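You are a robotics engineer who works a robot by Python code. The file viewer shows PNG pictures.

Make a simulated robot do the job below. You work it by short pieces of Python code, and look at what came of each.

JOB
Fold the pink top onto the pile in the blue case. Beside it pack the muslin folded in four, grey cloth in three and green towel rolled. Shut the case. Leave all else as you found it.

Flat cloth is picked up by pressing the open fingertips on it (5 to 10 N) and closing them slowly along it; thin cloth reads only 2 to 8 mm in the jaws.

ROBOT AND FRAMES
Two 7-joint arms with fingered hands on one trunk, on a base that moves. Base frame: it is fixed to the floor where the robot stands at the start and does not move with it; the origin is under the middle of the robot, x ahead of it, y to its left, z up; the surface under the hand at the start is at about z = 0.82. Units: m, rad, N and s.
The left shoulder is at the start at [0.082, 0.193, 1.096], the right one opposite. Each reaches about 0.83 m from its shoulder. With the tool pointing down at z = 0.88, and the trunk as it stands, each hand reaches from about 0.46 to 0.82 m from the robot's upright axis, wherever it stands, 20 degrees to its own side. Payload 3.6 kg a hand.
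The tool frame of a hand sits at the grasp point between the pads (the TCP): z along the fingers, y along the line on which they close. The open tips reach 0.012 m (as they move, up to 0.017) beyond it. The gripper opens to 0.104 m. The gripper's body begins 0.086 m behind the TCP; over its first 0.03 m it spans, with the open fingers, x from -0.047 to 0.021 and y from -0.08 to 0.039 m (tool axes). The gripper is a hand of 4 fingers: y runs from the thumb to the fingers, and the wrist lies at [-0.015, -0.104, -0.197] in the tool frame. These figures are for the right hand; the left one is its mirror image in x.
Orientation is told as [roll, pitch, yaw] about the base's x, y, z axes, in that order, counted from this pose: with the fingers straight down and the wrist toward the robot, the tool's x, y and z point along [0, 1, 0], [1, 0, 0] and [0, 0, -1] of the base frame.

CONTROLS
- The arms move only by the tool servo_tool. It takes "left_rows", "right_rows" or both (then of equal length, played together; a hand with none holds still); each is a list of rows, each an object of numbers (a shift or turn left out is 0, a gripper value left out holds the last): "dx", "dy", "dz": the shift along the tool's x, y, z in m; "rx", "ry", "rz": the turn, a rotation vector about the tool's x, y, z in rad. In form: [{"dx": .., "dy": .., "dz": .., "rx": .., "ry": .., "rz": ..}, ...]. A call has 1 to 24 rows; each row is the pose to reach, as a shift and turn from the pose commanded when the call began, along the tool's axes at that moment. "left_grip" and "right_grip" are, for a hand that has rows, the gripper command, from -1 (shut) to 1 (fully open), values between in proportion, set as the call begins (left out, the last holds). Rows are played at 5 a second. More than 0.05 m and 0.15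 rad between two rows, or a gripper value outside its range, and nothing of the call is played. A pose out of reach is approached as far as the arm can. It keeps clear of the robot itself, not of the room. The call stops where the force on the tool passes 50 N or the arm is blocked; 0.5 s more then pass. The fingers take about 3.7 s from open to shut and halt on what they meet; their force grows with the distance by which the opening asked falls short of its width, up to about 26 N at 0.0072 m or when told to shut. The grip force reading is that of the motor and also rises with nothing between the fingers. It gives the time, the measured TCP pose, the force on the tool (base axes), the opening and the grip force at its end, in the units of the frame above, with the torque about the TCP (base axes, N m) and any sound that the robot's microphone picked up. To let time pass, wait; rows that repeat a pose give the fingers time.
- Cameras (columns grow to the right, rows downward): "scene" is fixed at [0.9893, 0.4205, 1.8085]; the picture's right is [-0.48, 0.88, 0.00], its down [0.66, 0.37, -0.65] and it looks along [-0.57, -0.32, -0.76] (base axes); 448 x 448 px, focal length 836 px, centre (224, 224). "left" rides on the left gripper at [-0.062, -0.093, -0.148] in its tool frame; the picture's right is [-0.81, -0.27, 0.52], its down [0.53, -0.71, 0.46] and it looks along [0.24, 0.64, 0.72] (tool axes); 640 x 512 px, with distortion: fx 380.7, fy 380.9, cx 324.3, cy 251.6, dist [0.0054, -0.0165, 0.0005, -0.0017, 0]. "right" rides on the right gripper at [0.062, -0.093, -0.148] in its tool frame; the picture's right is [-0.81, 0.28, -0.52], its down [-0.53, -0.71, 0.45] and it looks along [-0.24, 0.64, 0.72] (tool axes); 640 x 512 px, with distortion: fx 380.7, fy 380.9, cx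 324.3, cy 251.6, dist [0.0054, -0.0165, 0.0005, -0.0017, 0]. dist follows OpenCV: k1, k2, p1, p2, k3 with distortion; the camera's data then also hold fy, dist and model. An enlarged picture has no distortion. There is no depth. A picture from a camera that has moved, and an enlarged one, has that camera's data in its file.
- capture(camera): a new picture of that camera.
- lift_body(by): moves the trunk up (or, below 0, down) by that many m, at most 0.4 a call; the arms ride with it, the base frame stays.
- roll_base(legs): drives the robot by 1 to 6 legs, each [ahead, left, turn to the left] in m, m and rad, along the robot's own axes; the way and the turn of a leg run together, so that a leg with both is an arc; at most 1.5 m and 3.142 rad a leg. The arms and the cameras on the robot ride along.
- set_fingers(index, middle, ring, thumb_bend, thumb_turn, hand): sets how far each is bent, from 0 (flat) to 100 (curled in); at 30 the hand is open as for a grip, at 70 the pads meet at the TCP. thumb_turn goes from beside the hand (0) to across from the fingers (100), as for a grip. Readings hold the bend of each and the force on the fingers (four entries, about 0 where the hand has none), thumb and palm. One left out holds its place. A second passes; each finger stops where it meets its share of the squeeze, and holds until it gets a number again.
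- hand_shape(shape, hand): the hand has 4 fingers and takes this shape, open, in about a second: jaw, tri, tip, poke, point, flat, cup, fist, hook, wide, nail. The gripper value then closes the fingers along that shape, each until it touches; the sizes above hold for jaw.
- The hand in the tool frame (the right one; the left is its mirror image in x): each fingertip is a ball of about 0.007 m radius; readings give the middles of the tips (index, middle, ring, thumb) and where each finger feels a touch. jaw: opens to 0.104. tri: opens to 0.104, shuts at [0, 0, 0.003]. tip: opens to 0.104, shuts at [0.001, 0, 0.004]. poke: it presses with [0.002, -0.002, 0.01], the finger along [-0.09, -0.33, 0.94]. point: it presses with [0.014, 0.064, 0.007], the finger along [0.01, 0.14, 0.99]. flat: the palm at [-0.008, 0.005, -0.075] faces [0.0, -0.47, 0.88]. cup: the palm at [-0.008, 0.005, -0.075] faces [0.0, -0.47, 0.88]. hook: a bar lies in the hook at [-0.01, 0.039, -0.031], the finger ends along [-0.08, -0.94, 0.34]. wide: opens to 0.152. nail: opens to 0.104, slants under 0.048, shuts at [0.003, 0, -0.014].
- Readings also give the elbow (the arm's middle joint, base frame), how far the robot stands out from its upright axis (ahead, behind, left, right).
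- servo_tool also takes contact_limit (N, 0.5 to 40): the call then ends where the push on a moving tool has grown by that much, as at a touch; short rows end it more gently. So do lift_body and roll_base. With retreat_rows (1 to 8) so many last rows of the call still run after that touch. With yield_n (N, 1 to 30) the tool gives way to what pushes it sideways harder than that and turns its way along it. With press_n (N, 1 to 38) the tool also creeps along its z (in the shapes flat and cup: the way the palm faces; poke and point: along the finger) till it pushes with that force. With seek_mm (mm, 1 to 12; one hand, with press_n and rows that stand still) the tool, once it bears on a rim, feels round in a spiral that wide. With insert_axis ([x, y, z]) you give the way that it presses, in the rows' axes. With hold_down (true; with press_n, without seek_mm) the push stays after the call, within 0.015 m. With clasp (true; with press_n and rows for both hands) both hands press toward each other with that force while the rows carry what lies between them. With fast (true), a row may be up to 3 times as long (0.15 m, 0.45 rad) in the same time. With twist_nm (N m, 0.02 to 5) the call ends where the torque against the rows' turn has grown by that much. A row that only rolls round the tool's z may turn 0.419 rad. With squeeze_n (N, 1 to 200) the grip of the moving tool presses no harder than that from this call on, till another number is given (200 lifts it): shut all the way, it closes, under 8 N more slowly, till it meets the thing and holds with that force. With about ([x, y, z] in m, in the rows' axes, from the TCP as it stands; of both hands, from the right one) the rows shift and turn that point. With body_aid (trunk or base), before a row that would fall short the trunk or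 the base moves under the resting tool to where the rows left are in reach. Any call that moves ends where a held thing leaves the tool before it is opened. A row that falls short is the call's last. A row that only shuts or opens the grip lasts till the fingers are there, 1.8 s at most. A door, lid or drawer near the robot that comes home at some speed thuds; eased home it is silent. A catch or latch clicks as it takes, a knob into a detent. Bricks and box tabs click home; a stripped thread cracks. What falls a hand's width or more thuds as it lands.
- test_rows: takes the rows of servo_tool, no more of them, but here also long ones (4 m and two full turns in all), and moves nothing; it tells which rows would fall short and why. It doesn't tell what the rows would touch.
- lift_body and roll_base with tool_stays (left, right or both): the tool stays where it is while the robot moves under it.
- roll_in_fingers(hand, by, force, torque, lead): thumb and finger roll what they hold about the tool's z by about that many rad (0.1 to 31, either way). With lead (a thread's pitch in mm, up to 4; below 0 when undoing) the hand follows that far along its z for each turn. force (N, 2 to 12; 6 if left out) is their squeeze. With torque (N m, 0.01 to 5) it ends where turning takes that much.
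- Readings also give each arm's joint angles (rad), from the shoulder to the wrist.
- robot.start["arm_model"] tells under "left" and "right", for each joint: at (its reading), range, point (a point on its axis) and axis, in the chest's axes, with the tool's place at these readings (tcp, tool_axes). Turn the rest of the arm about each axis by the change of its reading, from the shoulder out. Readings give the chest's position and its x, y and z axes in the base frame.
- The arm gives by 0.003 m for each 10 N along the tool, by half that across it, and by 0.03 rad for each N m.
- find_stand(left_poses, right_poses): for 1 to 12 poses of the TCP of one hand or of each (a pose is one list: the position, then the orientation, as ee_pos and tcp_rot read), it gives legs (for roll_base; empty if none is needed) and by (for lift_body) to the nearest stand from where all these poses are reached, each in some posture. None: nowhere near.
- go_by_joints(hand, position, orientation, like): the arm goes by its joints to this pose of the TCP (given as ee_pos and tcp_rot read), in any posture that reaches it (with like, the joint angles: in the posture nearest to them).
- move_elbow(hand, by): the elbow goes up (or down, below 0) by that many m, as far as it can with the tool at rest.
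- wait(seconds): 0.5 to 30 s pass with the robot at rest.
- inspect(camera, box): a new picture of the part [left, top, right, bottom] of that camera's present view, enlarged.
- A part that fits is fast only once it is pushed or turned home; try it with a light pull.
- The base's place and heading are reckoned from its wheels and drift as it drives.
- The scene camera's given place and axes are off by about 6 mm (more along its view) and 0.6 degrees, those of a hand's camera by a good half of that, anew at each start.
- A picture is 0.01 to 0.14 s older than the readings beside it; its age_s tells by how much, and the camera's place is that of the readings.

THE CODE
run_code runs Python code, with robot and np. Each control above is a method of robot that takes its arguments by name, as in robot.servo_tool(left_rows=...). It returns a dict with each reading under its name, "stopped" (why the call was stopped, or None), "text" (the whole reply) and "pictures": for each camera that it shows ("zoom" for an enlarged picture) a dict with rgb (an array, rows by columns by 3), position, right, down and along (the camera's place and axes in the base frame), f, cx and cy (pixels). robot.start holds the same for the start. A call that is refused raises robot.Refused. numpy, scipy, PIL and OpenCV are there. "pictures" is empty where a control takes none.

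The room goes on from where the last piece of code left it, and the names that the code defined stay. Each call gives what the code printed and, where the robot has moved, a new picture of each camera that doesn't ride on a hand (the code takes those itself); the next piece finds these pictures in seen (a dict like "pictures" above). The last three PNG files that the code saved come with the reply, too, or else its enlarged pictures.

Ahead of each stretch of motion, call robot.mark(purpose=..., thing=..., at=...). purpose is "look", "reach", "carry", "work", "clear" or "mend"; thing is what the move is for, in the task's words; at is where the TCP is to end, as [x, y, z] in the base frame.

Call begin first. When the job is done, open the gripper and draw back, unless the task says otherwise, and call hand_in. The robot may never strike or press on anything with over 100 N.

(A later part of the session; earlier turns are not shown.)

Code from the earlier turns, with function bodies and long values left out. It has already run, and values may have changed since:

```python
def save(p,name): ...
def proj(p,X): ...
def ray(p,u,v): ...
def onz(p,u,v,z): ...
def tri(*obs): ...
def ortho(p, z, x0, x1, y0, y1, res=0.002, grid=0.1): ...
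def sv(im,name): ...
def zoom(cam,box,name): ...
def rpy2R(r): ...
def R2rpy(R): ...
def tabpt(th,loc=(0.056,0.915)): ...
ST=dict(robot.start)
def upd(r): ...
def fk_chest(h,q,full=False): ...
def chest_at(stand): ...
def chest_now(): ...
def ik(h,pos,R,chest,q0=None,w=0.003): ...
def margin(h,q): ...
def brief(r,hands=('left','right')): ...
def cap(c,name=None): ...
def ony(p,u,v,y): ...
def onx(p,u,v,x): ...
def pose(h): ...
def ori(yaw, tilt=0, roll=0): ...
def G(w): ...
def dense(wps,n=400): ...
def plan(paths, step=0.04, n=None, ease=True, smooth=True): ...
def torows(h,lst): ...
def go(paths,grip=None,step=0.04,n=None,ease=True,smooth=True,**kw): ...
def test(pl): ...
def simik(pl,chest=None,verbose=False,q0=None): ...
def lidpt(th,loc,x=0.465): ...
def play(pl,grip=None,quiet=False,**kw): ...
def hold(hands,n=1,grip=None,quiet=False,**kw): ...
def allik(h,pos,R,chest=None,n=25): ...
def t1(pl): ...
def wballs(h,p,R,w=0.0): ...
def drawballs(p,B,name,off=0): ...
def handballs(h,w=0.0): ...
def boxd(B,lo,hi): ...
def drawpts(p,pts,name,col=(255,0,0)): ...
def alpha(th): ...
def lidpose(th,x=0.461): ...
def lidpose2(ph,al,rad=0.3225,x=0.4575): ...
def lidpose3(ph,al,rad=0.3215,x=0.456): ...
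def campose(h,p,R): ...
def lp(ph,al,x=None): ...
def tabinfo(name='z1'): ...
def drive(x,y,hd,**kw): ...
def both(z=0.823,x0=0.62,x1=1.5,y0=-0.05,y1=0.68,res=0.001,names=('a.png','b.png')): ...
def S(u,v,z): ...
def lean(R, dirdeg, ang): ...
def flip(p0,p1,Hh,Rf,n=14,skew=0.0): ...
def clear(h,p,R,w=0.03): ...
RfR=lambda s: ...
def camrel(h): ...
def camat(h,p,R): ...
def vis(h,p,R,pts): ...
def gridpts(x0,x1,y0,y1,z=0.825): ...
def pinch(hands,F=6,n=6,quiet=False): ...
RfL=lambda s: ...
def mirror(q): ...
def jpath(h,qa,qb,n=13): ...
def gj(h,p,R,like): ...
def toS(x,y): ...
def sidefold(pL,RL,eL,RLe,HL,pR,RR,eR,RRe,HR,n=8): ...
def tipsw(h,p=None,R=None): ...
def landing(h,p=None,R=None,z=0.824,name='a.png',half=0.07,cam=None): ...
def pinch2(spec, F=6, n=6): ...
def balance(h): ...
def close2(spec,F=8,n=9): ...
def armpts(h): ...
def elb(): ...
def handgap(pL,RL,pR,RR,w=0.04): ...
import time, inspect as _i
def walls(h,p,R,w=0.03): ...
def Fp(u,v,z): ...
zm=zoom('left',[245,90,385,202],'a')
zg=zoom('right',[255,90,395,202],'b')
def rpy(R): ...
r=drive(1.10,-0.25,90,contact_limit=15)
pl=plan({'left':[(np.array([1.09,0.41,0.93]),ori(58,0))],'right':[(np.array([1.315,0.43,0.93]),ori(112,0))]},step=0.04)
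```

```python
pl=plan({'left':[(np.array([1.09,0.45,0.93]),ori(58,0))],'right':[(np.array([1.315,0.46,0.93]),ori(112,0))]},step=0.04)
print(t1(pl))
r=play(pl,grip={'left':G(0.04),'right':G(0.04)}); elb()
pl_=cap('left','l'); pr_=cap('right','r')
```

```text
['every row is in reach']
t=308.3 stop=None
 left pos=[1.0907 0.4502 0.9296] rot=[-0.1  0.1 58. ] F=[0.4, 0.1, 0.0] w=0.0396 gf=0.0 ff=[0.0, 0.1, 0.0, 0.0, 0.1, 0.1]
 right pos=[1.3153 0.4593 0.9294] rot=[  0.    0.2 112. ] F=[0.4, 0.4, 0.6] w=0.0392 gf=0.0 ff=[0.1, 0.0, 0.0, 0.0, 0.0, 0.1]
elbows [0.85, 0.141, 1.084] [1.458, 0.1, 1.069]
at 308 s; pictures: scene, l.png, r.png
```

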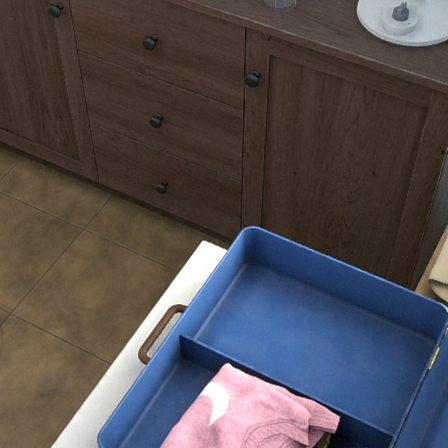

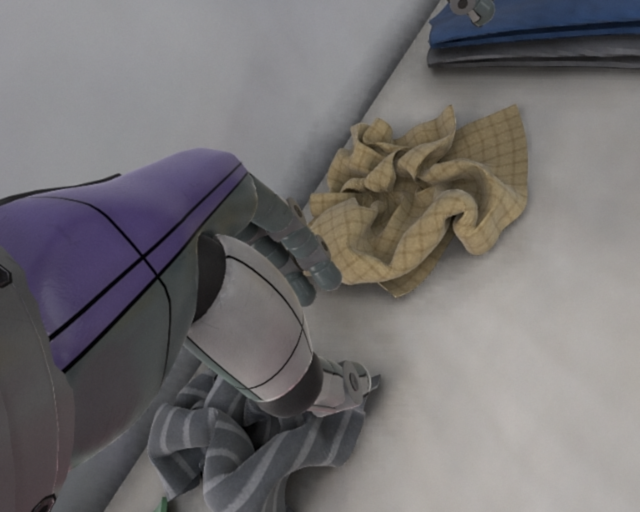

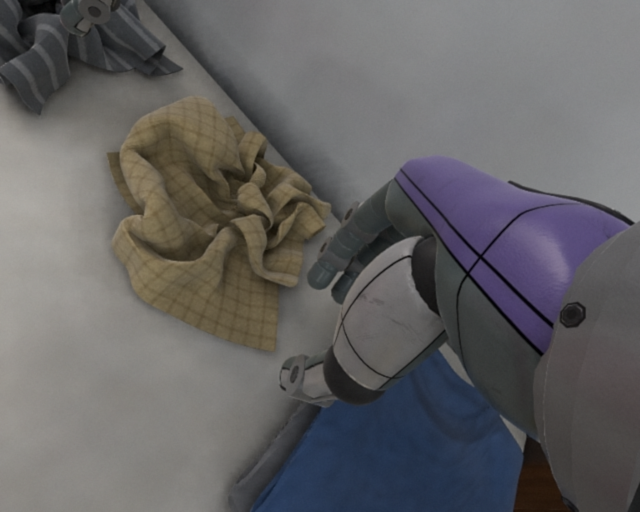

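```python
zl=zoom('left',[290,90,550,310],'a'); zr=zoom('right',[70,85,400,360],'b')
print('A',tri((pl_,517,104),(pr_,276,351)))
print('B',tri((pl_,396,297),(pr_,107,153)))
sv(np.hstack([ortho(pl_,0.824,1.08,1.40,0.40,0.66,res=0.0005,grid=0.05),ortho(pr_,0.824,1.08,1.40,0.40,0.66,res=0.0005,grid=0.05)]),'o.png')
```

```text
A (array([1.3197, 0.4833, 0.8294]), [array([-2.5, -0.9]), array([-2.2,  2.1])])
B (array([1.1333, 0.4837, 0.8298]), [array([-0.5, -0.3]), array([-0.5,  0.3])])
at 308 s; pictures: a.png, b.png, o.png
```

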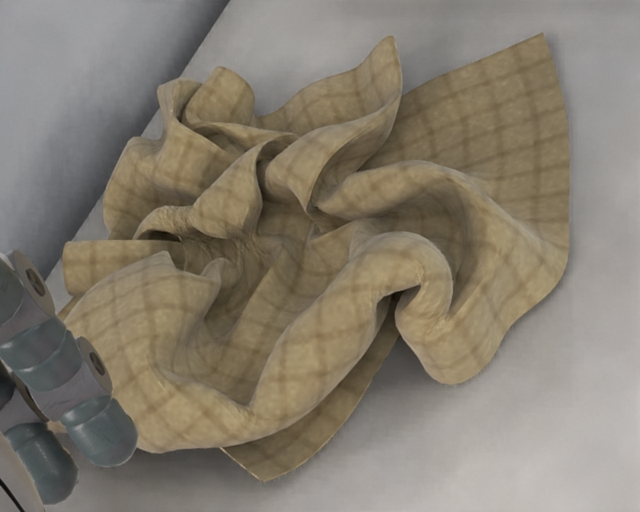

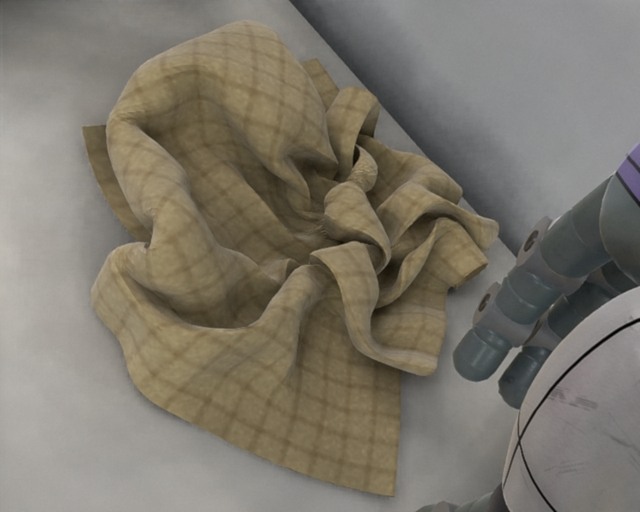

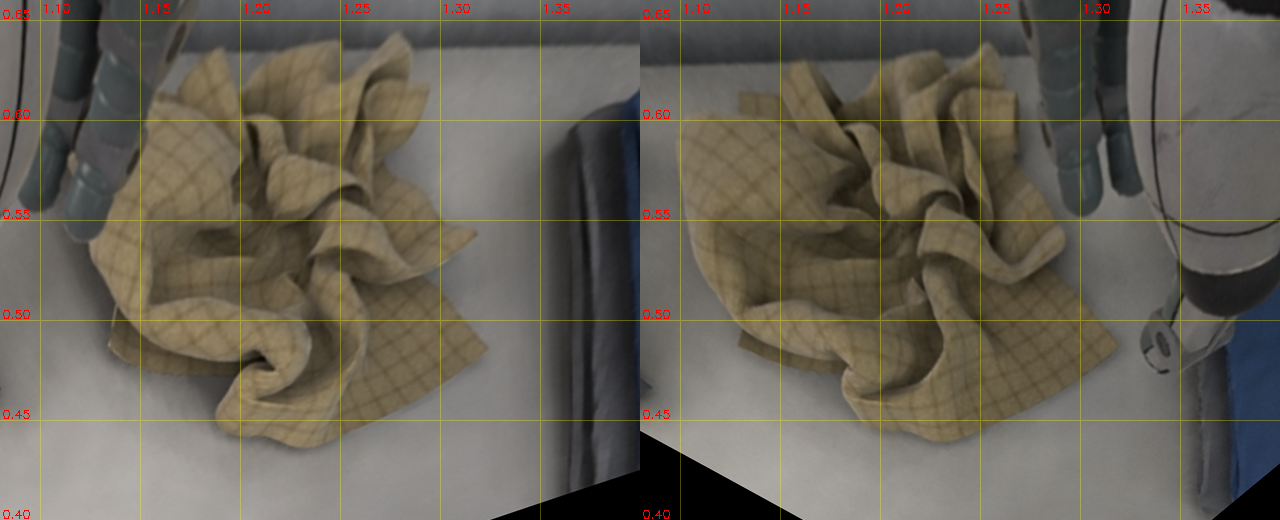

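```python
pA=np.array([1.297,0.485,0.834])
for yw in [140,150,160]:
    RA=ori(yw,0.5)
    pl=plan({'right':[(pA+[0,0,0.04],RA),(pA,RA)]},step=0.03)
    print(yw,t1(pl)); simik(pl)
RA=ori(150,0.5)
print(landing('right',pA,RA,name='a.png'))
```

```text
140 ['every row is in reach']
right max err 0.000 at 5/8 q end [ 2.1   0.32 -1.22  0.35  1.76 -1.19 -0.96] elbow [1.36 0.14 1.03]
150 ['right hand would fall short: row 7, 8, 9, 10 (row 7: the arm is stretched; short by 0.006 m and 0.035 rad; the last pose is in reach with the trunk moved by -0.1 m; with body_aid the robot looks for a place from which the rows are in reach)']
right max err 0.011 at 9/10 q end [ 2.12  0.26 -1.19  0.19  1.81 -1.27 -1.21] elbow [1.34 0.14 1.04]
160 ['right hand would fall short: row 7, 8, 9, 10, 11, 12 (row 7: the arm is stretched; short by 0.004 m and 0.035 rad; no clear posture reaches the last pose from here; it does with the base 0.1 m ahead and 0.0 to the left; it does with the tool turned by [0.489, -0.175, 0.0] rad about the base axes; with body_aid the robot looks for a place from which the rows are in reach)']
right max err 0.024 at 11/12 q end [ 2.12  0.26 -1.2   0.19  1.84 -1.33 -1.36] elbow [1.35 0.14 1.04]
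[[[134 118  89]
  [132 117  87]
  [168 157  60]
  ...
  [124 117 118]
  [124 117 118]
  [123 117 118]]

 [[135 119  90]
  [133 118  88]
  [169 158  61]
  ...
  [122 116 116]
  [122 115 116]
  [122 116 116]]

 [[135 119  90]
  [133 118  88]
  [169 158  61]
  ...
  [121 115 115]
  [121 114 114]
  [121 115 115]]

 ...

 [[  0   0   0]
  [  0   0   0]
  [ 76  76   0]
  ...
  [  0   0   0]
  [  0   0   0]
  [  0   0   0]]

 [[  0   0   0]
  [  0   0   0]
  [ 76  76   0]
  ...
  [  0   0   0]
  [  0   0   0]
  [  0   0   0]]

 [[  0   0   0]
  [  0   0   0]
  [ 76  76   0]
  ...
  [  0   0   0]
  [  0   0   0]
  [  0   0   0]]]
at 308 s; pictures: scene, zt.png
```

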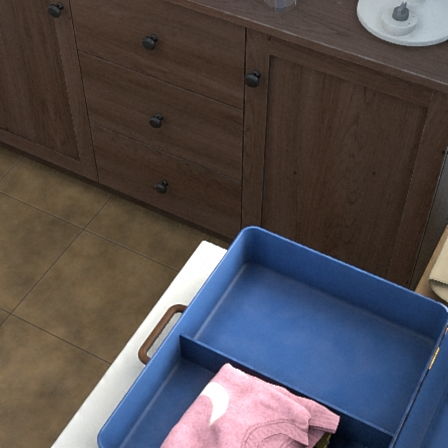

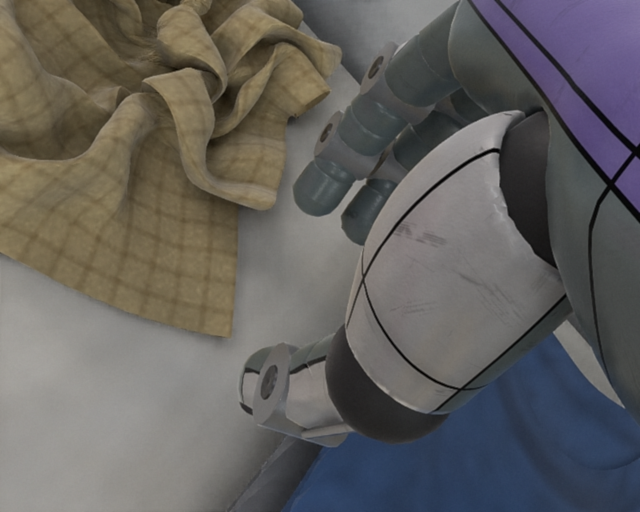

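```python
pA=np.array([1.297,0.487,0.834]); RA=ori(135,0.5)
pl=plan({'right':[(pA+[0.003,-0.004,0.04],RA),(pA+[0,0,0.003],RA)]},step=0.025)
print(t1(pl))
r=play(pl,grip={'right':G(0.038)})
r=hold(['right'],3,press_n=7)
print(balance('right'))
pl_=cap('left'); zl=zoom('left',[400,20,600,180],'a')
r=close2({'right':0.0},F=7)
zl=zoom('left',[400,20,600,180],'b'); pr_=cap('right','r')
```

```text
['every row is in reach']
t=310.2 stop=None
 right pos=[1.2966 0.4879 0.8381] rot=[  0.1  -0.6 134.7] F=[0.3, 0.6, 0.4] w=0.0381 gf=0.0 ff=[0.0, 0.0, 0.0, 0.1, 0.1, 0.0]
t=311.1 stop=None
 right pos=[1.2963 0.4878 0.832 ] rot=[  0.   -0.7 134.7] F=[0.7, 0.2, 3.8] w=0.0383 gf=0.1 ff=[0.1, 0.0, 0.1, 0.0, 3.3, 0.1]
(array([ 0.0148, -0.0335]), array([0.7, 0.2, 3.8]), array([-0.13, -0.05,  0.04]))
t=315.1 stop=None
 right pos=[1.2956 0.4883 0.8313] rot=[ -0.2  -0.9 135. ] F=[1.0, 0.2, 7.0] w=0.0000 gf=26.1 ff=[0.0, 0.0, 0.1, 0.1, 0.0, 0.0]
at 315 s; pictures: scene, a.png, b.png, r.png
```

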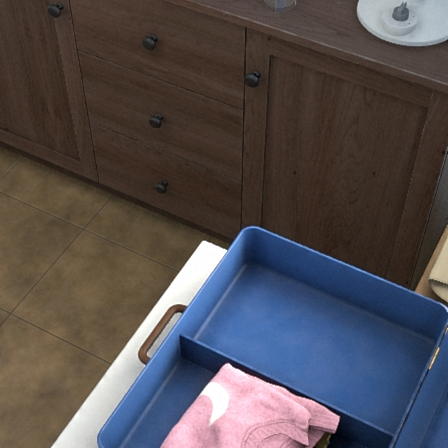

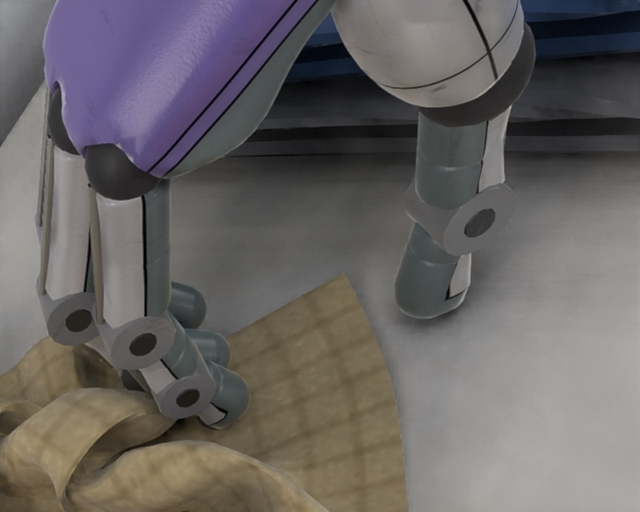

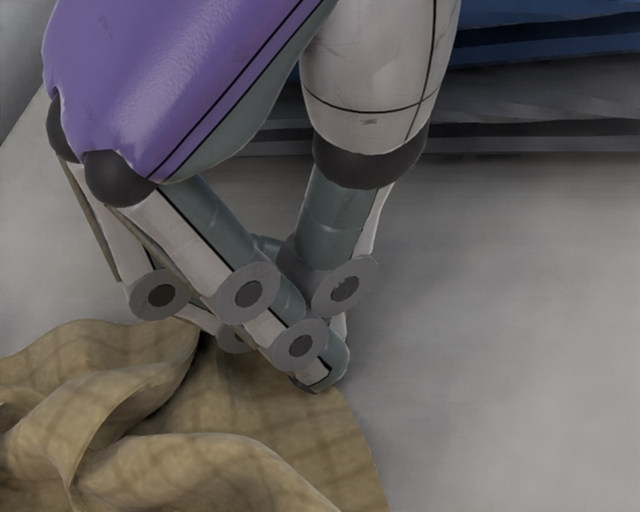

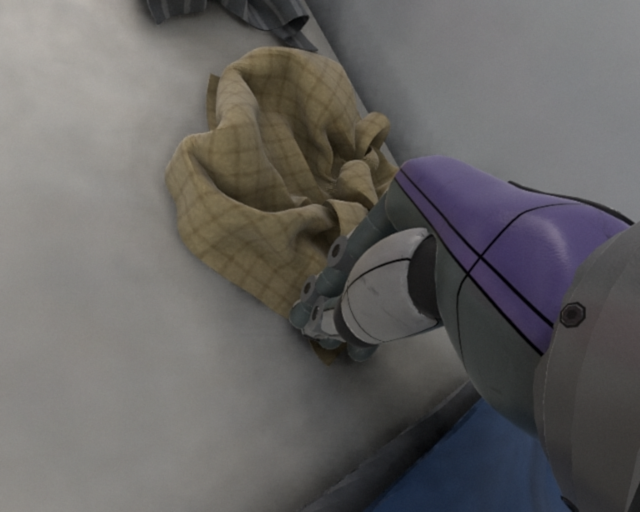

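```python
robot.mark(purpose='work',thing='muslin',at=[1.27,0.42,1.06])
pl=plan({'right':[(np.array([1.295,0.48,0.90]),ori(133,3)),(np.array([1.28,0.44,1.05]),ori(125,15))],
         'left':[(np.array([1.085,0.43,0.93]),ori(56,5)),(np.array([1.07,0.39,0.93]),ori(52,12))]},step=0.03)
print(t1(pl))
r=play(pl); elb()
pl_=cap('left','l'); pr_=cap('right','r')
```

```text
['every row is in reach']
t=317.5 stop=None
 right pos=[1.2805 0.4406 1.0467] rot=[ -0.1 -14.8 125. ] F=[0.2, -0.2, 0.4] w=0.0000 gf=3.0 ff=[0.0, 0.0, 0.0, 0.0, 0.0, 0.0]
 left pos=[1.0699 0.3902 0.9299] rot=[ -0.1 -11.7  51.8] F=[0.1, 0.5, 0.0] w=0.0396 gf=0.0 ff=[0.1, 0.0, 0.1, 0.0, 0.0, 0.0]
elbows [0.748, 0.104, 1.072] [1.479, 0.083, 1.087]
at 317 s; pictures: scene, l.png, r.png
```

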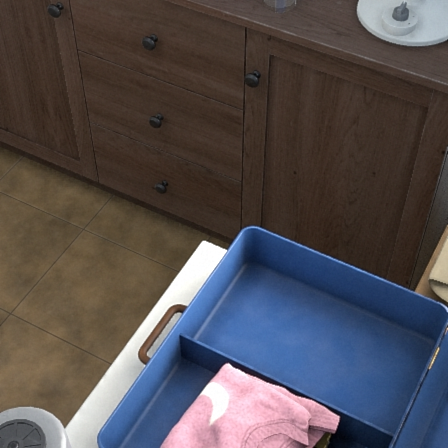

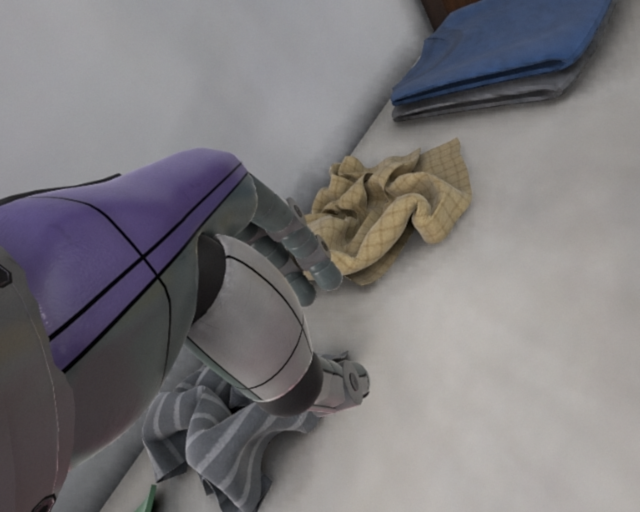

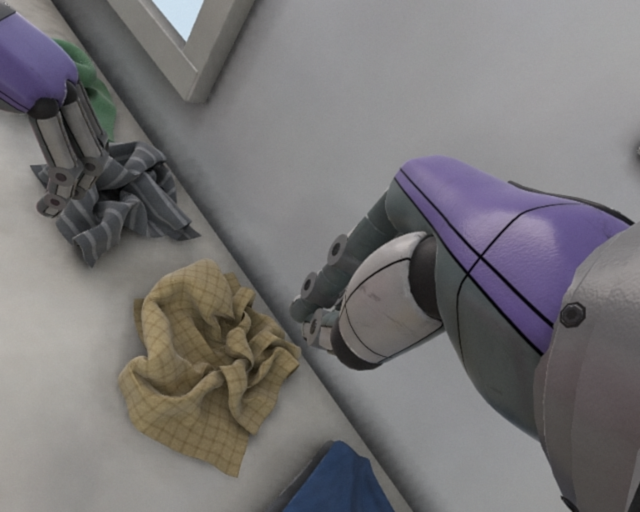

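```python
print('A',tri((pl_,457,138),(pr_,237,477)))
zr=zoom('right',[100,240,340,490],'zt')
im=ortho(zr,0.823,1.20,1.36,0.41,0.57,res=0.00025,grid=0.02)
sv(im,'a.png')
```

```text
A (array([1.3214, 0.4875, 0.8243]), [array([-3. , -0.2]), array([-2.3,  3.3])])
at 317 s; pictures: zt.png, a.png
```

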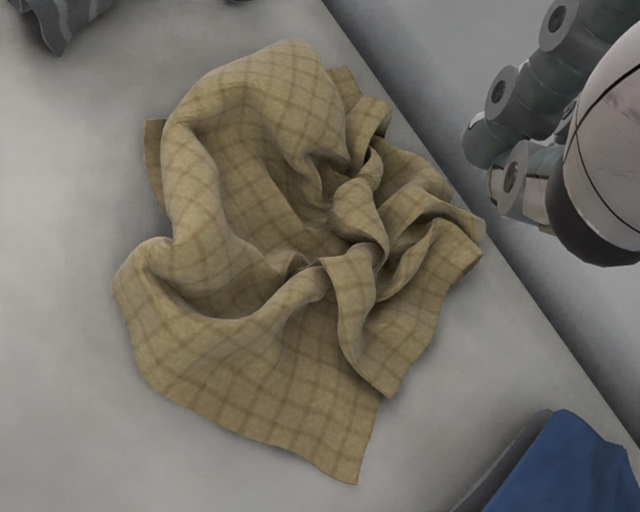

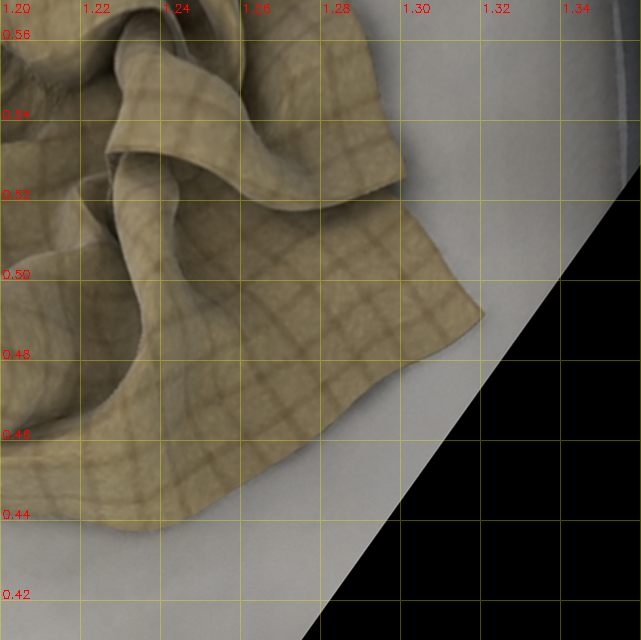

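```python
pA=np.array([1.287,0.487,0.833])
for dx,dy in [(0,0.03),(0.03,0.04),(0.05,0.04),(0.05,0.06)]:
  for yw in [160,170]:
    RA=ori(yw,-1)
    pl=plan({'right':[(pA+[-dx,-dy,0.05],RA),(pA+[-dx,-dy,-0.004],RA)]},step=0.03)
    print(dx,dy,yw,t1(pl)[0][:130])
```

```text
0 0.03 160 right hand would fall short: row 9, 10, 11 (row 9: the arm is stretched; short by 0.025 m and 0.052 rad; the last pose is in reach
0 0.03 170 right hand would fall short: row 8, 9, 10, 11, 12 (row 8: the arm is stretched; short by 0.014 m and 0.052 rad; the last pose is i
0.03 0.04 160 every row is in reach
0.03 0.04 170 right hand would fall short: row 9, 10, 11, 12 (row 9: the arm is stretched; short by 0.006 m and 0.017 rad; the last pose is in r
0.05 0.04 160 every row is in reach
0.05 0.04 170 right hand would fall short: row 10, 11, 12 (row 10: the arm is stretched; short by 0.025 m and 0.07 rad; the last pose is in reac
0.05 0.06 160 every row is in reach
0.05 0.06 170 every row is in reach
at 317 s; pictures: scene
```

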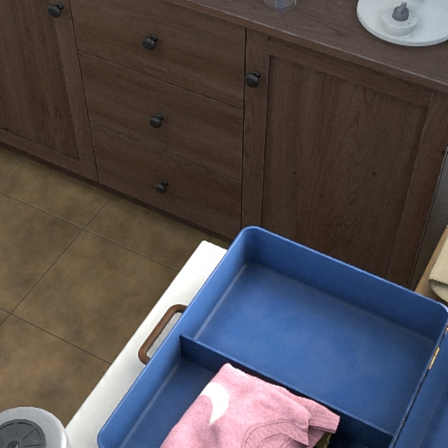

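```python
robot.mark(purpose='mend',thing='muslin',at=pA.tolist())
r=drive(1.14,-0.205,90,contact_limit=15)
RA=ori(163,-1)
pl=plan({'right':[(pA+[0.012,-0.004,0.07],RA),(pA+[0,0,0.018],RA)]},step=0.04)
print(t1(pl))
r=play(pl,grip={'right':G(0.038)}); elb()
sv(landing('right',pA,RA,z=0.823,half=0.06),'a.png'); pl_=cap('left','l')
```

```text
base [1.1381, -0.207, 1.572] None {}
['every row is in reach']
t=321.7 stop=None
 right pos=[1.2868 0.4876 0.8506] rot=[ -0.2   0.9 163.1] F=[0.3, 0.4, 0.5] w=0.0350 gf=0.0 ff=[0.1, 0.1, 0.1, 0.0, 0.0, 0.0]
elbows [0.788, 0.154, 1.072] [1.414, 0.185, 1.026]
at 322 s; pictures: scene, zt.png, a.png, l.png
```

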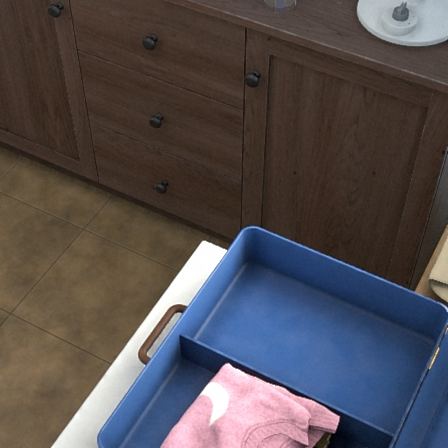

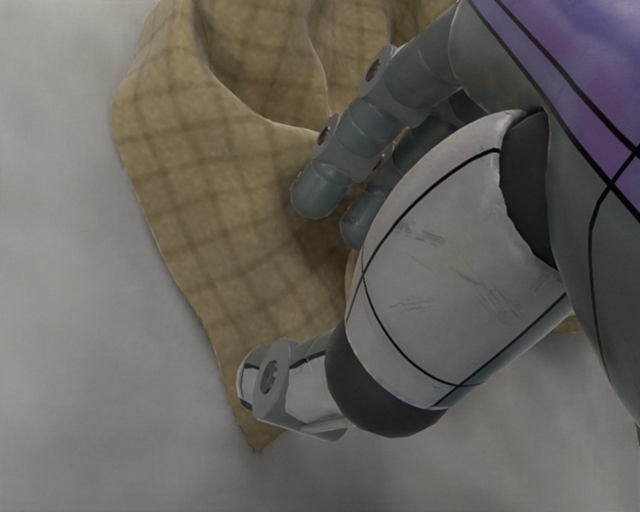

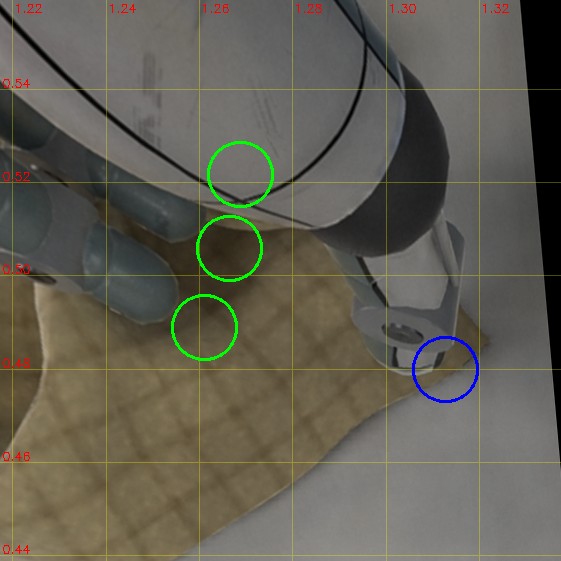

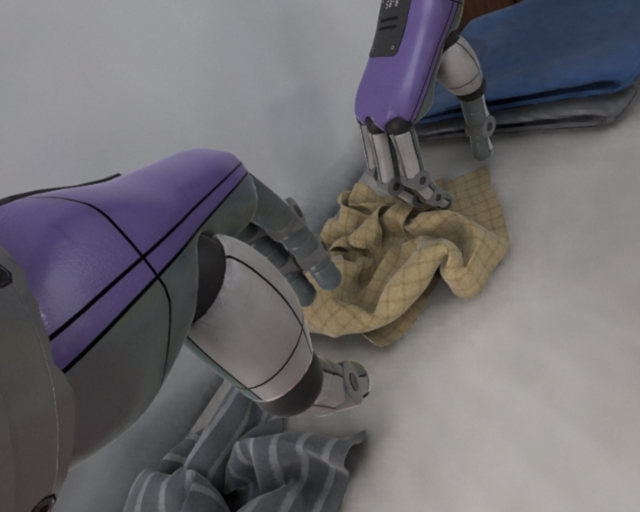

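```python
pA=np.array([1.280,0.488,0.833])
r=go({'right':[(pA+[0,0,0.001],RA)]},n=2)
r=hold(['right'],3,press_n=8)
print(balance('right'))
```

```text
t=322.7 stop=None
 right pos=[1.2806 0.4877 0.8343] rot=[  0.2   1.2 163. ] F=[0.6, -0.2, 1.1] w=0.0350 gf=0.1 ff=[0.1, 0.0, 0.0, 0.1, 0.0, 0.1]
t=323.8 stop=None
 right pos=[1.2798 0.4883 0.8317] rot=[  0.1   1.  163.1] F=[0.2, -0.3, 6.3] w=0.0374 gf=0.0 ff=[0.1, 0.1, 0.0, 0.1, 0.1, 0.0]
(array([ 0.004 , -0.0029]), array([ 0.2, -0.3,  6.3]), array([-0.03, -0.01,  0.03]))
at 324 s; pictures: scene
```

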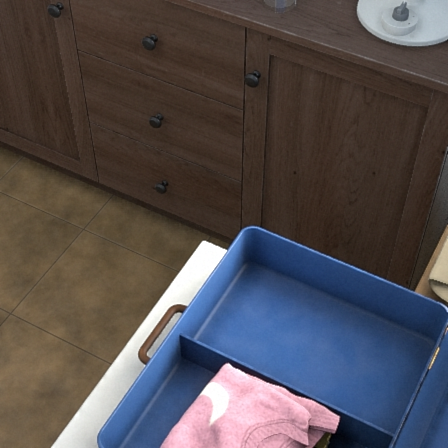

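```python
r=close2({'right':0.0},F=8)
robot.mark(purpose='work',thing='muslin',at=[1.27,0.42,1.06])
r=go({'right':[(np.array([1.283,0.483,0.88]),ori(160,0))]},n=3)
if ST['right_gripper_force']>15:
    pl=plan({'right':[(np.array([1.28,0.45,1.05]),ori(140,12))]},step=0.03)
    print(t1(pl)); r=play(pl); elb()
pl_=cap('left','l'); pr_=cap('right','r')
```

```text
t=327.7 stop=None
 right pos=[1.2801 0.4878 0.8322] rot=[  0.    1.1 163. ] F=[1.0, -0.4, 9.6] w=0.0000 gf=26.7 ff=[0.1, 0.0, 0.1, 0.0, 0.0, 0.0]
t=328.7 stop=None
 right pos=[1.2831 0.4828 0.8753] rot=[  0.3   0.  159.9] F=[0.4, -0.1, 0.6] w=0.0000 gf=25.7 ff=[0.0, 0.1, 0.0, 0.0, 0.1, 0.1]
  !! right off by 0.005
['every row is in reach']
t=330.7 stop=None
 right pos=[1.2806 0.4504 1.0506] rot=[ -0.2 -12.  140. ] F=[0.3, 0.1, 0.6] w=0.0000 gf=26.0 ff=[0.0, 0.0, 0.0, 0.0, 0.0, 0.0]
elbows [0.788, 0.154, 1.072] [1.508, 0.139, 1.084]
at 331 s; pictures: scene, l.png, r.png
```

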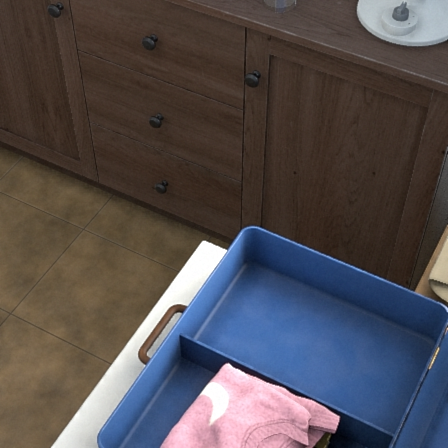

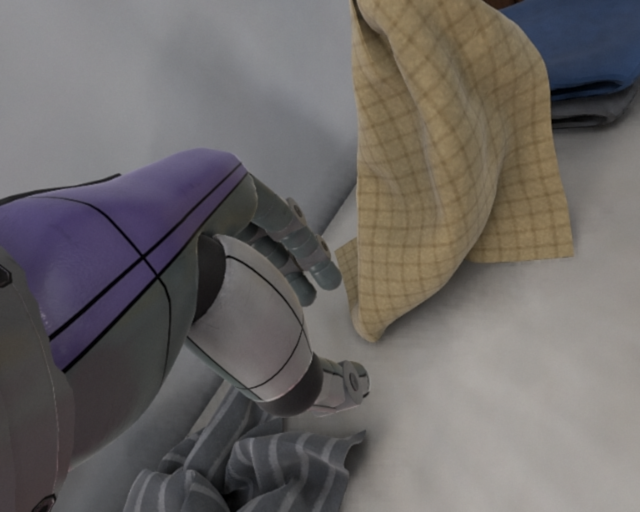

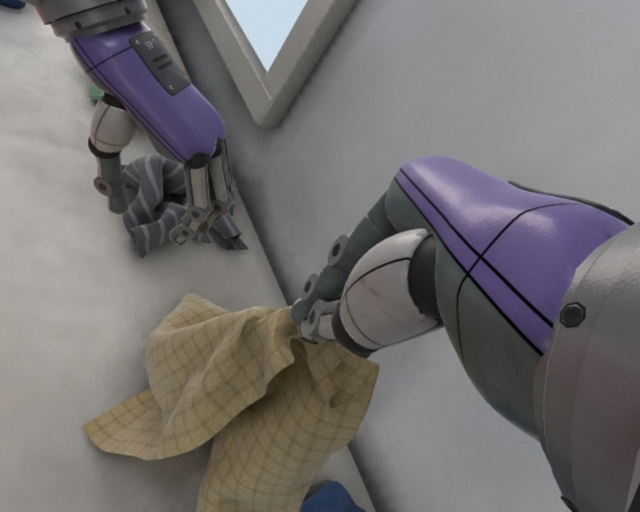

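```python
Bc,_=tri((pl_,573,257),(pr_,83,426)); print(Bc,_, np.linalg.norm(Bc-pose('right')[0]))
print(tri((pl_,373,343),(pr_,190,293)))
zl=zoom('left',[320,60,620,360],'a'); zr=zoom('right',[60,270,340,500],'b')
sv(np.hstack([ortho(pl_,0.824,1.12,1.40,0.30,0.60,res=0.0005,grid=0.05),ortho(pr_,0.824,1.12,1.40,0.30,0.60,res=0.0005,grid=0.05)]),'o.png')
```

```text
[1.2391 0.393  0.8216] [array([-4.9, -0.6]), array([-4. ,  1.9])] 0.2396983891437795
(array([1.1322, 0.4996, 0.8271]), [array([-8. , -2.2]), array([-5.3,  3.4])])
at 334 s; pictures: a.png, b.png, o.png
```

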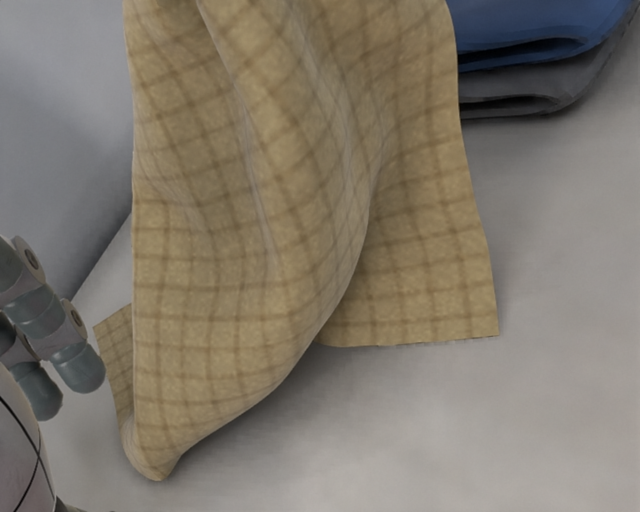

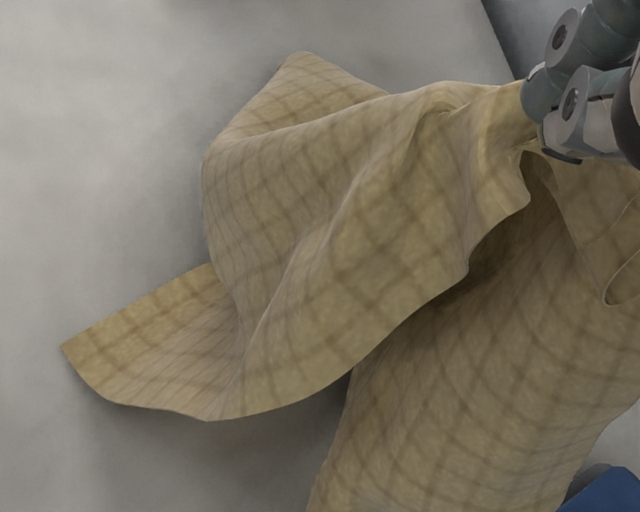

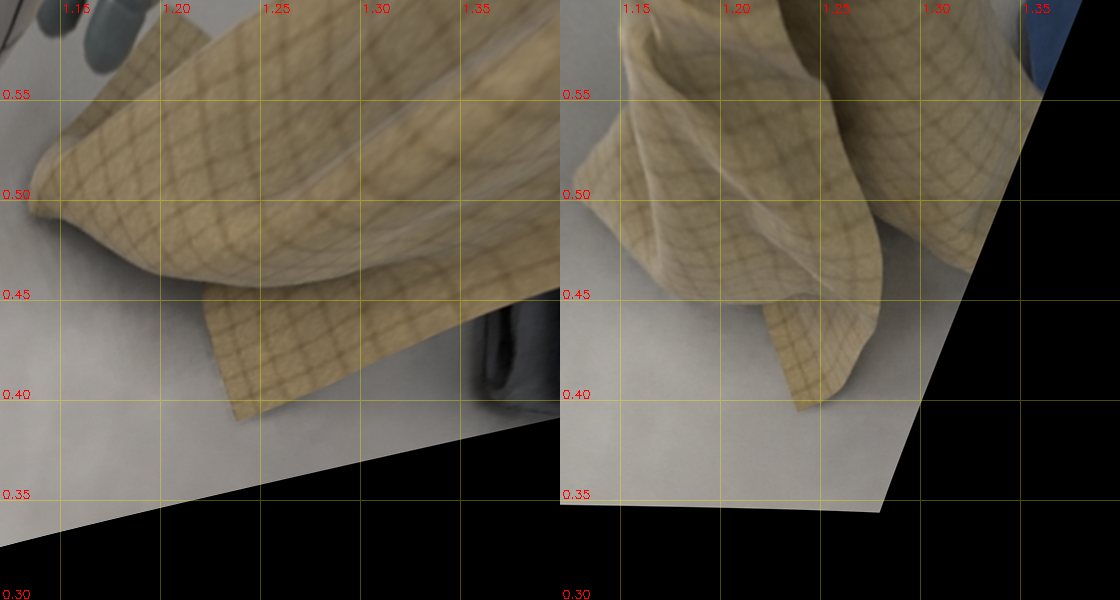

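```python
def dens(poly,n=200):
    P_=np.array(poly,float); s=np.r_[0,np.cumsum(np.linalg.norm(np.diff(P_,axis=0),axis=1))]
    t=np.linspace(0,s[-1],n); return np.c_[np.interp(t,s,P_[:,0]),np.interp(t,s,P_[:,1])]
def ray(p,u,v):
    X=onz(p,u,v,p['position'][2]-1.0); o=np.array(p['position']); d=X-o
    if d@np.array(p['along'])<0: d=-d
    return o,d/np.linalg.norm(d)
def curve3(p1,poly1,p2,poly2):
    D=dens(poly2); R2=[ray(p2,*q) for q in D]; out=[]
    for q in poly1:
        o1,d1=ray(p1,*q); best=None
        for o2,d2 in R2:
            n=np.cross(d1,d2); e=abs((o2-o1)@n)/np.linalg.norm(n)
            if best is None or e<best[0]:
                t=np.linalg.lstsq(np.c_[d1,-d2],o2-o1,rcond=None)[0]; best=(e,o1+t[0]*d1)
        out.append((np.round(best[1],3).tolist(),round(best[0],4)))
    return out
E=curve3(zl,[(499,335),(491,270),(474,200),(460,130),(457,60),(450,10)],zr,[(60,347),(85,380),(112,402),(160,409),(208,421),(270,408),(330,382),(380,345),(425,300),(468,272),(478,240),(530,200)])
for e in E: print(e)
print(curve3(zl,[(450,340),(400,345),(340,347)],zr,[(60,347),(130,305),(212,262)]))
print(np.round(zl['position'],3),np.round(zr['position'],3))
```

```text
Traceback (most recent call last):
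  File "code156", line 6, in ray
    X=onz(p,u,v,p['position'][2]-1.0); o=np.array(p['position']); d=X-o
  File "code2", line 22, in onz
    d=ray(p,u,v); o=np.asarray(p['position']); return o+d*(z-o[2])/d[2]
  File "code156", line 6, in ray
    X=onz(p,u,v,p['position'][2]-1.0); o=np.array(p['position']); d=X-o
  File "code2", line 22, in onz
    d=ray(p,u,v); o=np.asarray(p['position']); return o+d*(z-o[2])/d[2]
RecursionError: maximum recursion depth exceeded
at 334 s; pictures: none, as the robot has not moved
```

```python
import cv2
print([k for k in pl_ if k!='rgb'], [k for k in zl if k!='rgb'])
def ray(p,u,v):
    fx=p['f']; fy=p.get('fy',fx) or fx
    if p.get('dist') is not None and np.any(np.array(p['dist'])!=0):
        K=np.array([[fx,0,p['cx']],[0,fy,p['cy']],[0,0,1.]])
        x,y=cv2.undistortPoints(np.array([[[u,v]]],float),K,np.array(p['dist'],float))[0,0]
    else: x,y=(u-p['cx'])/fx,(v-p['cy'])/fy
    d=np.array(p['right'])*x+np.array(p['down'])*y+np.array(p['along'])
    return d/np.linalg.norm(d)
print(tri((pl_,573,257),(pr_,83,426)))
def curve3(p1,poly1,p2,poly2):
    D=dens(poly2); o2=np.array(p2['position']); o1=np.array(p1['position']); R2=[ray(p2,*q) for q in D]; out=[]
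    for q in poly1:
        d1=ray(p1,*q); best=None
        for d2 in R2:
            n=np.cross(d1,d2); e=abs((o2-o1)@n)/np.linalg.norm(n)
            if best is None or e<best[0]:
                t=np.linalg.lstsq(np.c_[d1,-d2],o2-o1,rcond=None)[0]; best=(e,o1+t[0]*d1)
        out.append((np.round(best[1],3).tolist(),round(float(best[0]),4)))
    return out
for e in curve3(zl,[(499,335),(491,270),(474,200),(460,130),(457,60),(450,10)],zr,[(60,347),(85,380),(112,402),(160,409),(208,421),(270,408),(330,382),(380,345),(425,300),(468,272),(478,240),(530,200)]): print(e)
print(curve3(zl,[(450,340),(400,345),(340,347)],zr,[(60,347),(130,305),(212,262)]))
print(np.round(zl['position'],3),np.round(zr['position'],3))
```

```text
['position', 'right', 'down', 'along', 'f', 'cx', 'cy', 'fy', 'dist', 'model', 'age_s'] ['position', 'right', 'down', 'along', 'f', 'cx', 'cy', 'age_s']
(array([1.2391, 0.393 , 0.8216]), [array([-4.9, -0.6]), array([-4. ,  1.9])])
([1.24, 0.39, 0.822], 0.0048)
([1.25, 0.391, 0.849], 0.0001)
([1.271, 0.401, 0.862], 0.0001)
([1.281, 0.404, 0.888], 0.0)
([1.288, 0.403, 0.911], 0.0002)
([1.294, 0.404, 0.927], 0.0002)
[([1.235, 0.406, 0.821], 0.0001), ([1.229, 0.423, 0.821], 0.0001), ([1.222, 0.446, 0.822], 0.0)]
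[1.084 0.306 1.056] [1.333 0.325 1.175]
at 334 s; pictures: none, as the robot has not moved
```

```python
robot.mark(purpose='reach',thing='muslin',at=[1.25,0.41,0.833])
pl=plan({'right':[(np.array([1.315,0.46,0.975]),ori(140,12))],'left':[(np.array([1.16,0.37,0.91]),ori(55,0))]},step=0.025)
print(t1(pl), handgap(np.array([1.25,0.41,0.833]),ori(58,0),np.array([1.315,0.46,0.975]),ori(140,12)))
r=play(pl,grip={'left':G(0.038)}); elb()
pl_=cap('left','l'); pr_=cap('right','r')
```

```text
['every row is in reach'] 0.064
t=335.6 stop=None
 right pos=[1.3146 0.4597 0.9737] rot=[ -0.2 -12.  140.1] F=[0.0, 0.6, 0.5] w=0.0000 gf=25.9 ff=[0.0, 0.1, 0.1, 0.0, 0.0, 0.0]
 left pos=[1.16   0.37   0.9104] rot=[-0.1 -0.2 54.9] F=[0.2, -0.1, 0.6] w=0.0383 gf=0.0 ff=[0.1, 0.0, 0.1, 0.0, 0.0, 0.0]
elbows [0.825, 0.171, 1.087] [1.531, 0.125, 1.046]
at 336 s; pictures: scene, l.png, r.png
```

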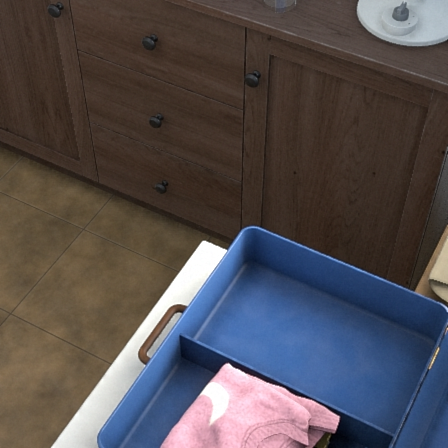

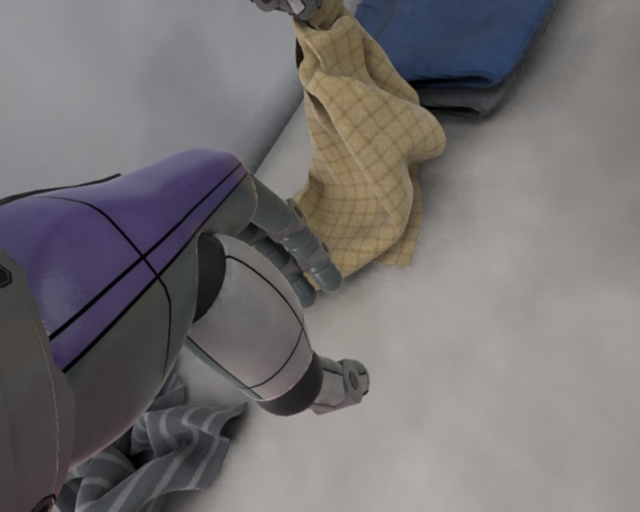

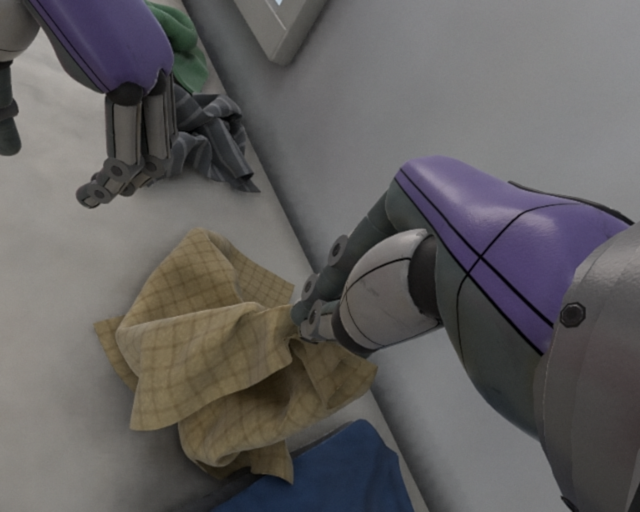

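```python
print(tri((pl_,410,265),(pr_,95,323)))
zl=zoom('left',[290,100,490,300],'a'); zr=zoom('right',[70,220,320,480],'b')
for e in curve3(pl_,[(385,255),(398,240),(408,215),(412,190),(408,165),(430,158),(444,148)],pr_,[(195,228),(160,265),(135,300),(116,335),(122,355),(138,378),(131,428),(165,428)]): print(e)
sv(np.hstack([ortho(pl_,0.824,1.12,1.40,0.33,0.60,res=0.0005,grid=0.05),ortho(pr_,0.824,1.12,1.40,0.33,0.60,res=0.0005,grid=0.05)]),'o.png')
```

```text
(array([1.2273, 0.4005, 0.8226]), [array([-4.5, -0.6]), array([-4.8,  2.8])])
([1.229, 0.42, 0.822], 0.0)
([1.243, 0.415, 0.824], 0.0001)
([1.271, 0.427, 0.812], 0.0002)
([1.28, 0.419, 0.836], 0.0002)
([1.273, 0.399, 0.88], 0.0001)
([1.302, 0.409, 0.85], 0.0002)
([1.311, 0.402, 0.85], 0.0048)
at 336 s; pictures: a.png, b.png, o.png
```

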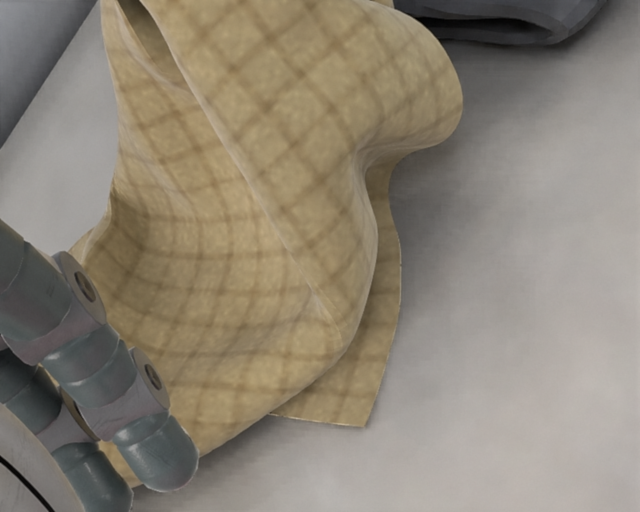

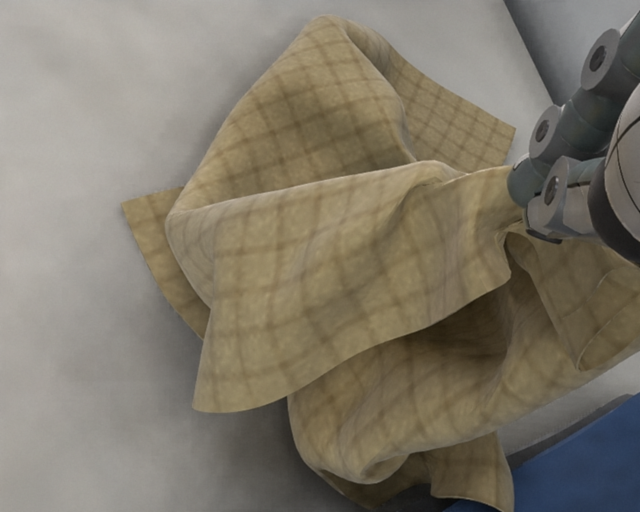

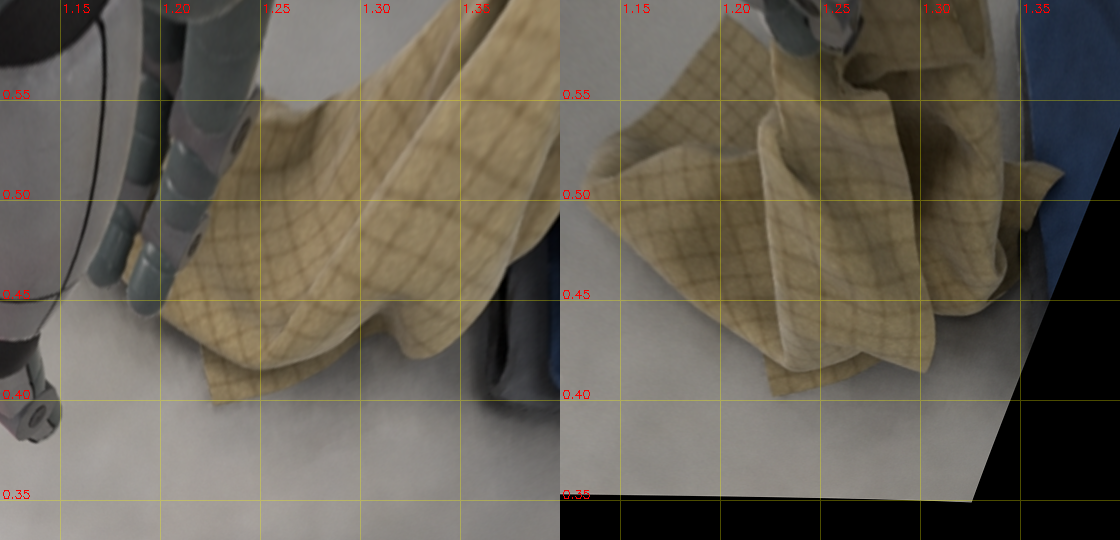

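```python
robot.mark(purpose='work',thing='muslin',at=[1.24,0.38,1.22])
RLv=lean(ori(80,0),-10,50)
pl=plan({'right':[(np.array([1.28,0.44,1.10]),ori(125,20)),(np.array([1.24,0.38,1.22]),ori(95,30))],'left':[(np.array([1.10,0.37,0.94]),lean(ori(68,0),-10,25)),(np.array([1.05,0.37,0.97]),RLv)]},step=0.03)
print(t1(pl)); simik(pl)
```

```text
['every row is in reach']
right max err 0.000 at 6/13 q end [ 2.66  0.65 -1.19  1.76  1.07 -1.52  0.96] elbow [1.5  0.11 1.18]
left max err 0.000 at 9/13 q end [ 2.07  1.01 -1.29  1.8   1.79 -0.75  0.82] elbow [0.7  0.07 1.03]
at 336 s; pictures: scene
```

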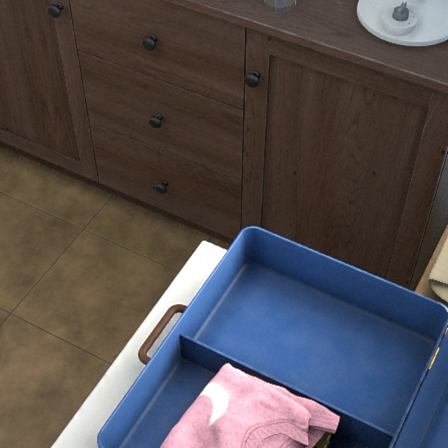

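```python
r=play(pl,grip={'left':G(0.05)}); elb()
time.sleep(0.8)
pl_=cap('left','l'); pr_=cap('right','r')
```

```text
t=339.0 stop=None
 right pos=[1.2412 0.3804 1.2214] rot=[  0.4 -30.1  94.6] F=[0.3, 0.7, 0.5] w=0.0000 gf=25.6 ff=[0.0, 0.0, 0.0, 0.0, 0.0, 0.0]
 left pos=[1.0497 0.3705 0.9705] rot=[-49.8   0.2  80.3] F=[0.6, 0.8, 0.4] w=0.0484 gf=0.0 ff=[0.0, 0.0, 0.1, 0.0, 0.0, 0.1]
elbows [0.696, 0.073, 1.033] [1.5, 0.113, 1.179]
at 340 s; pictures: scene, l.png, r.png
```

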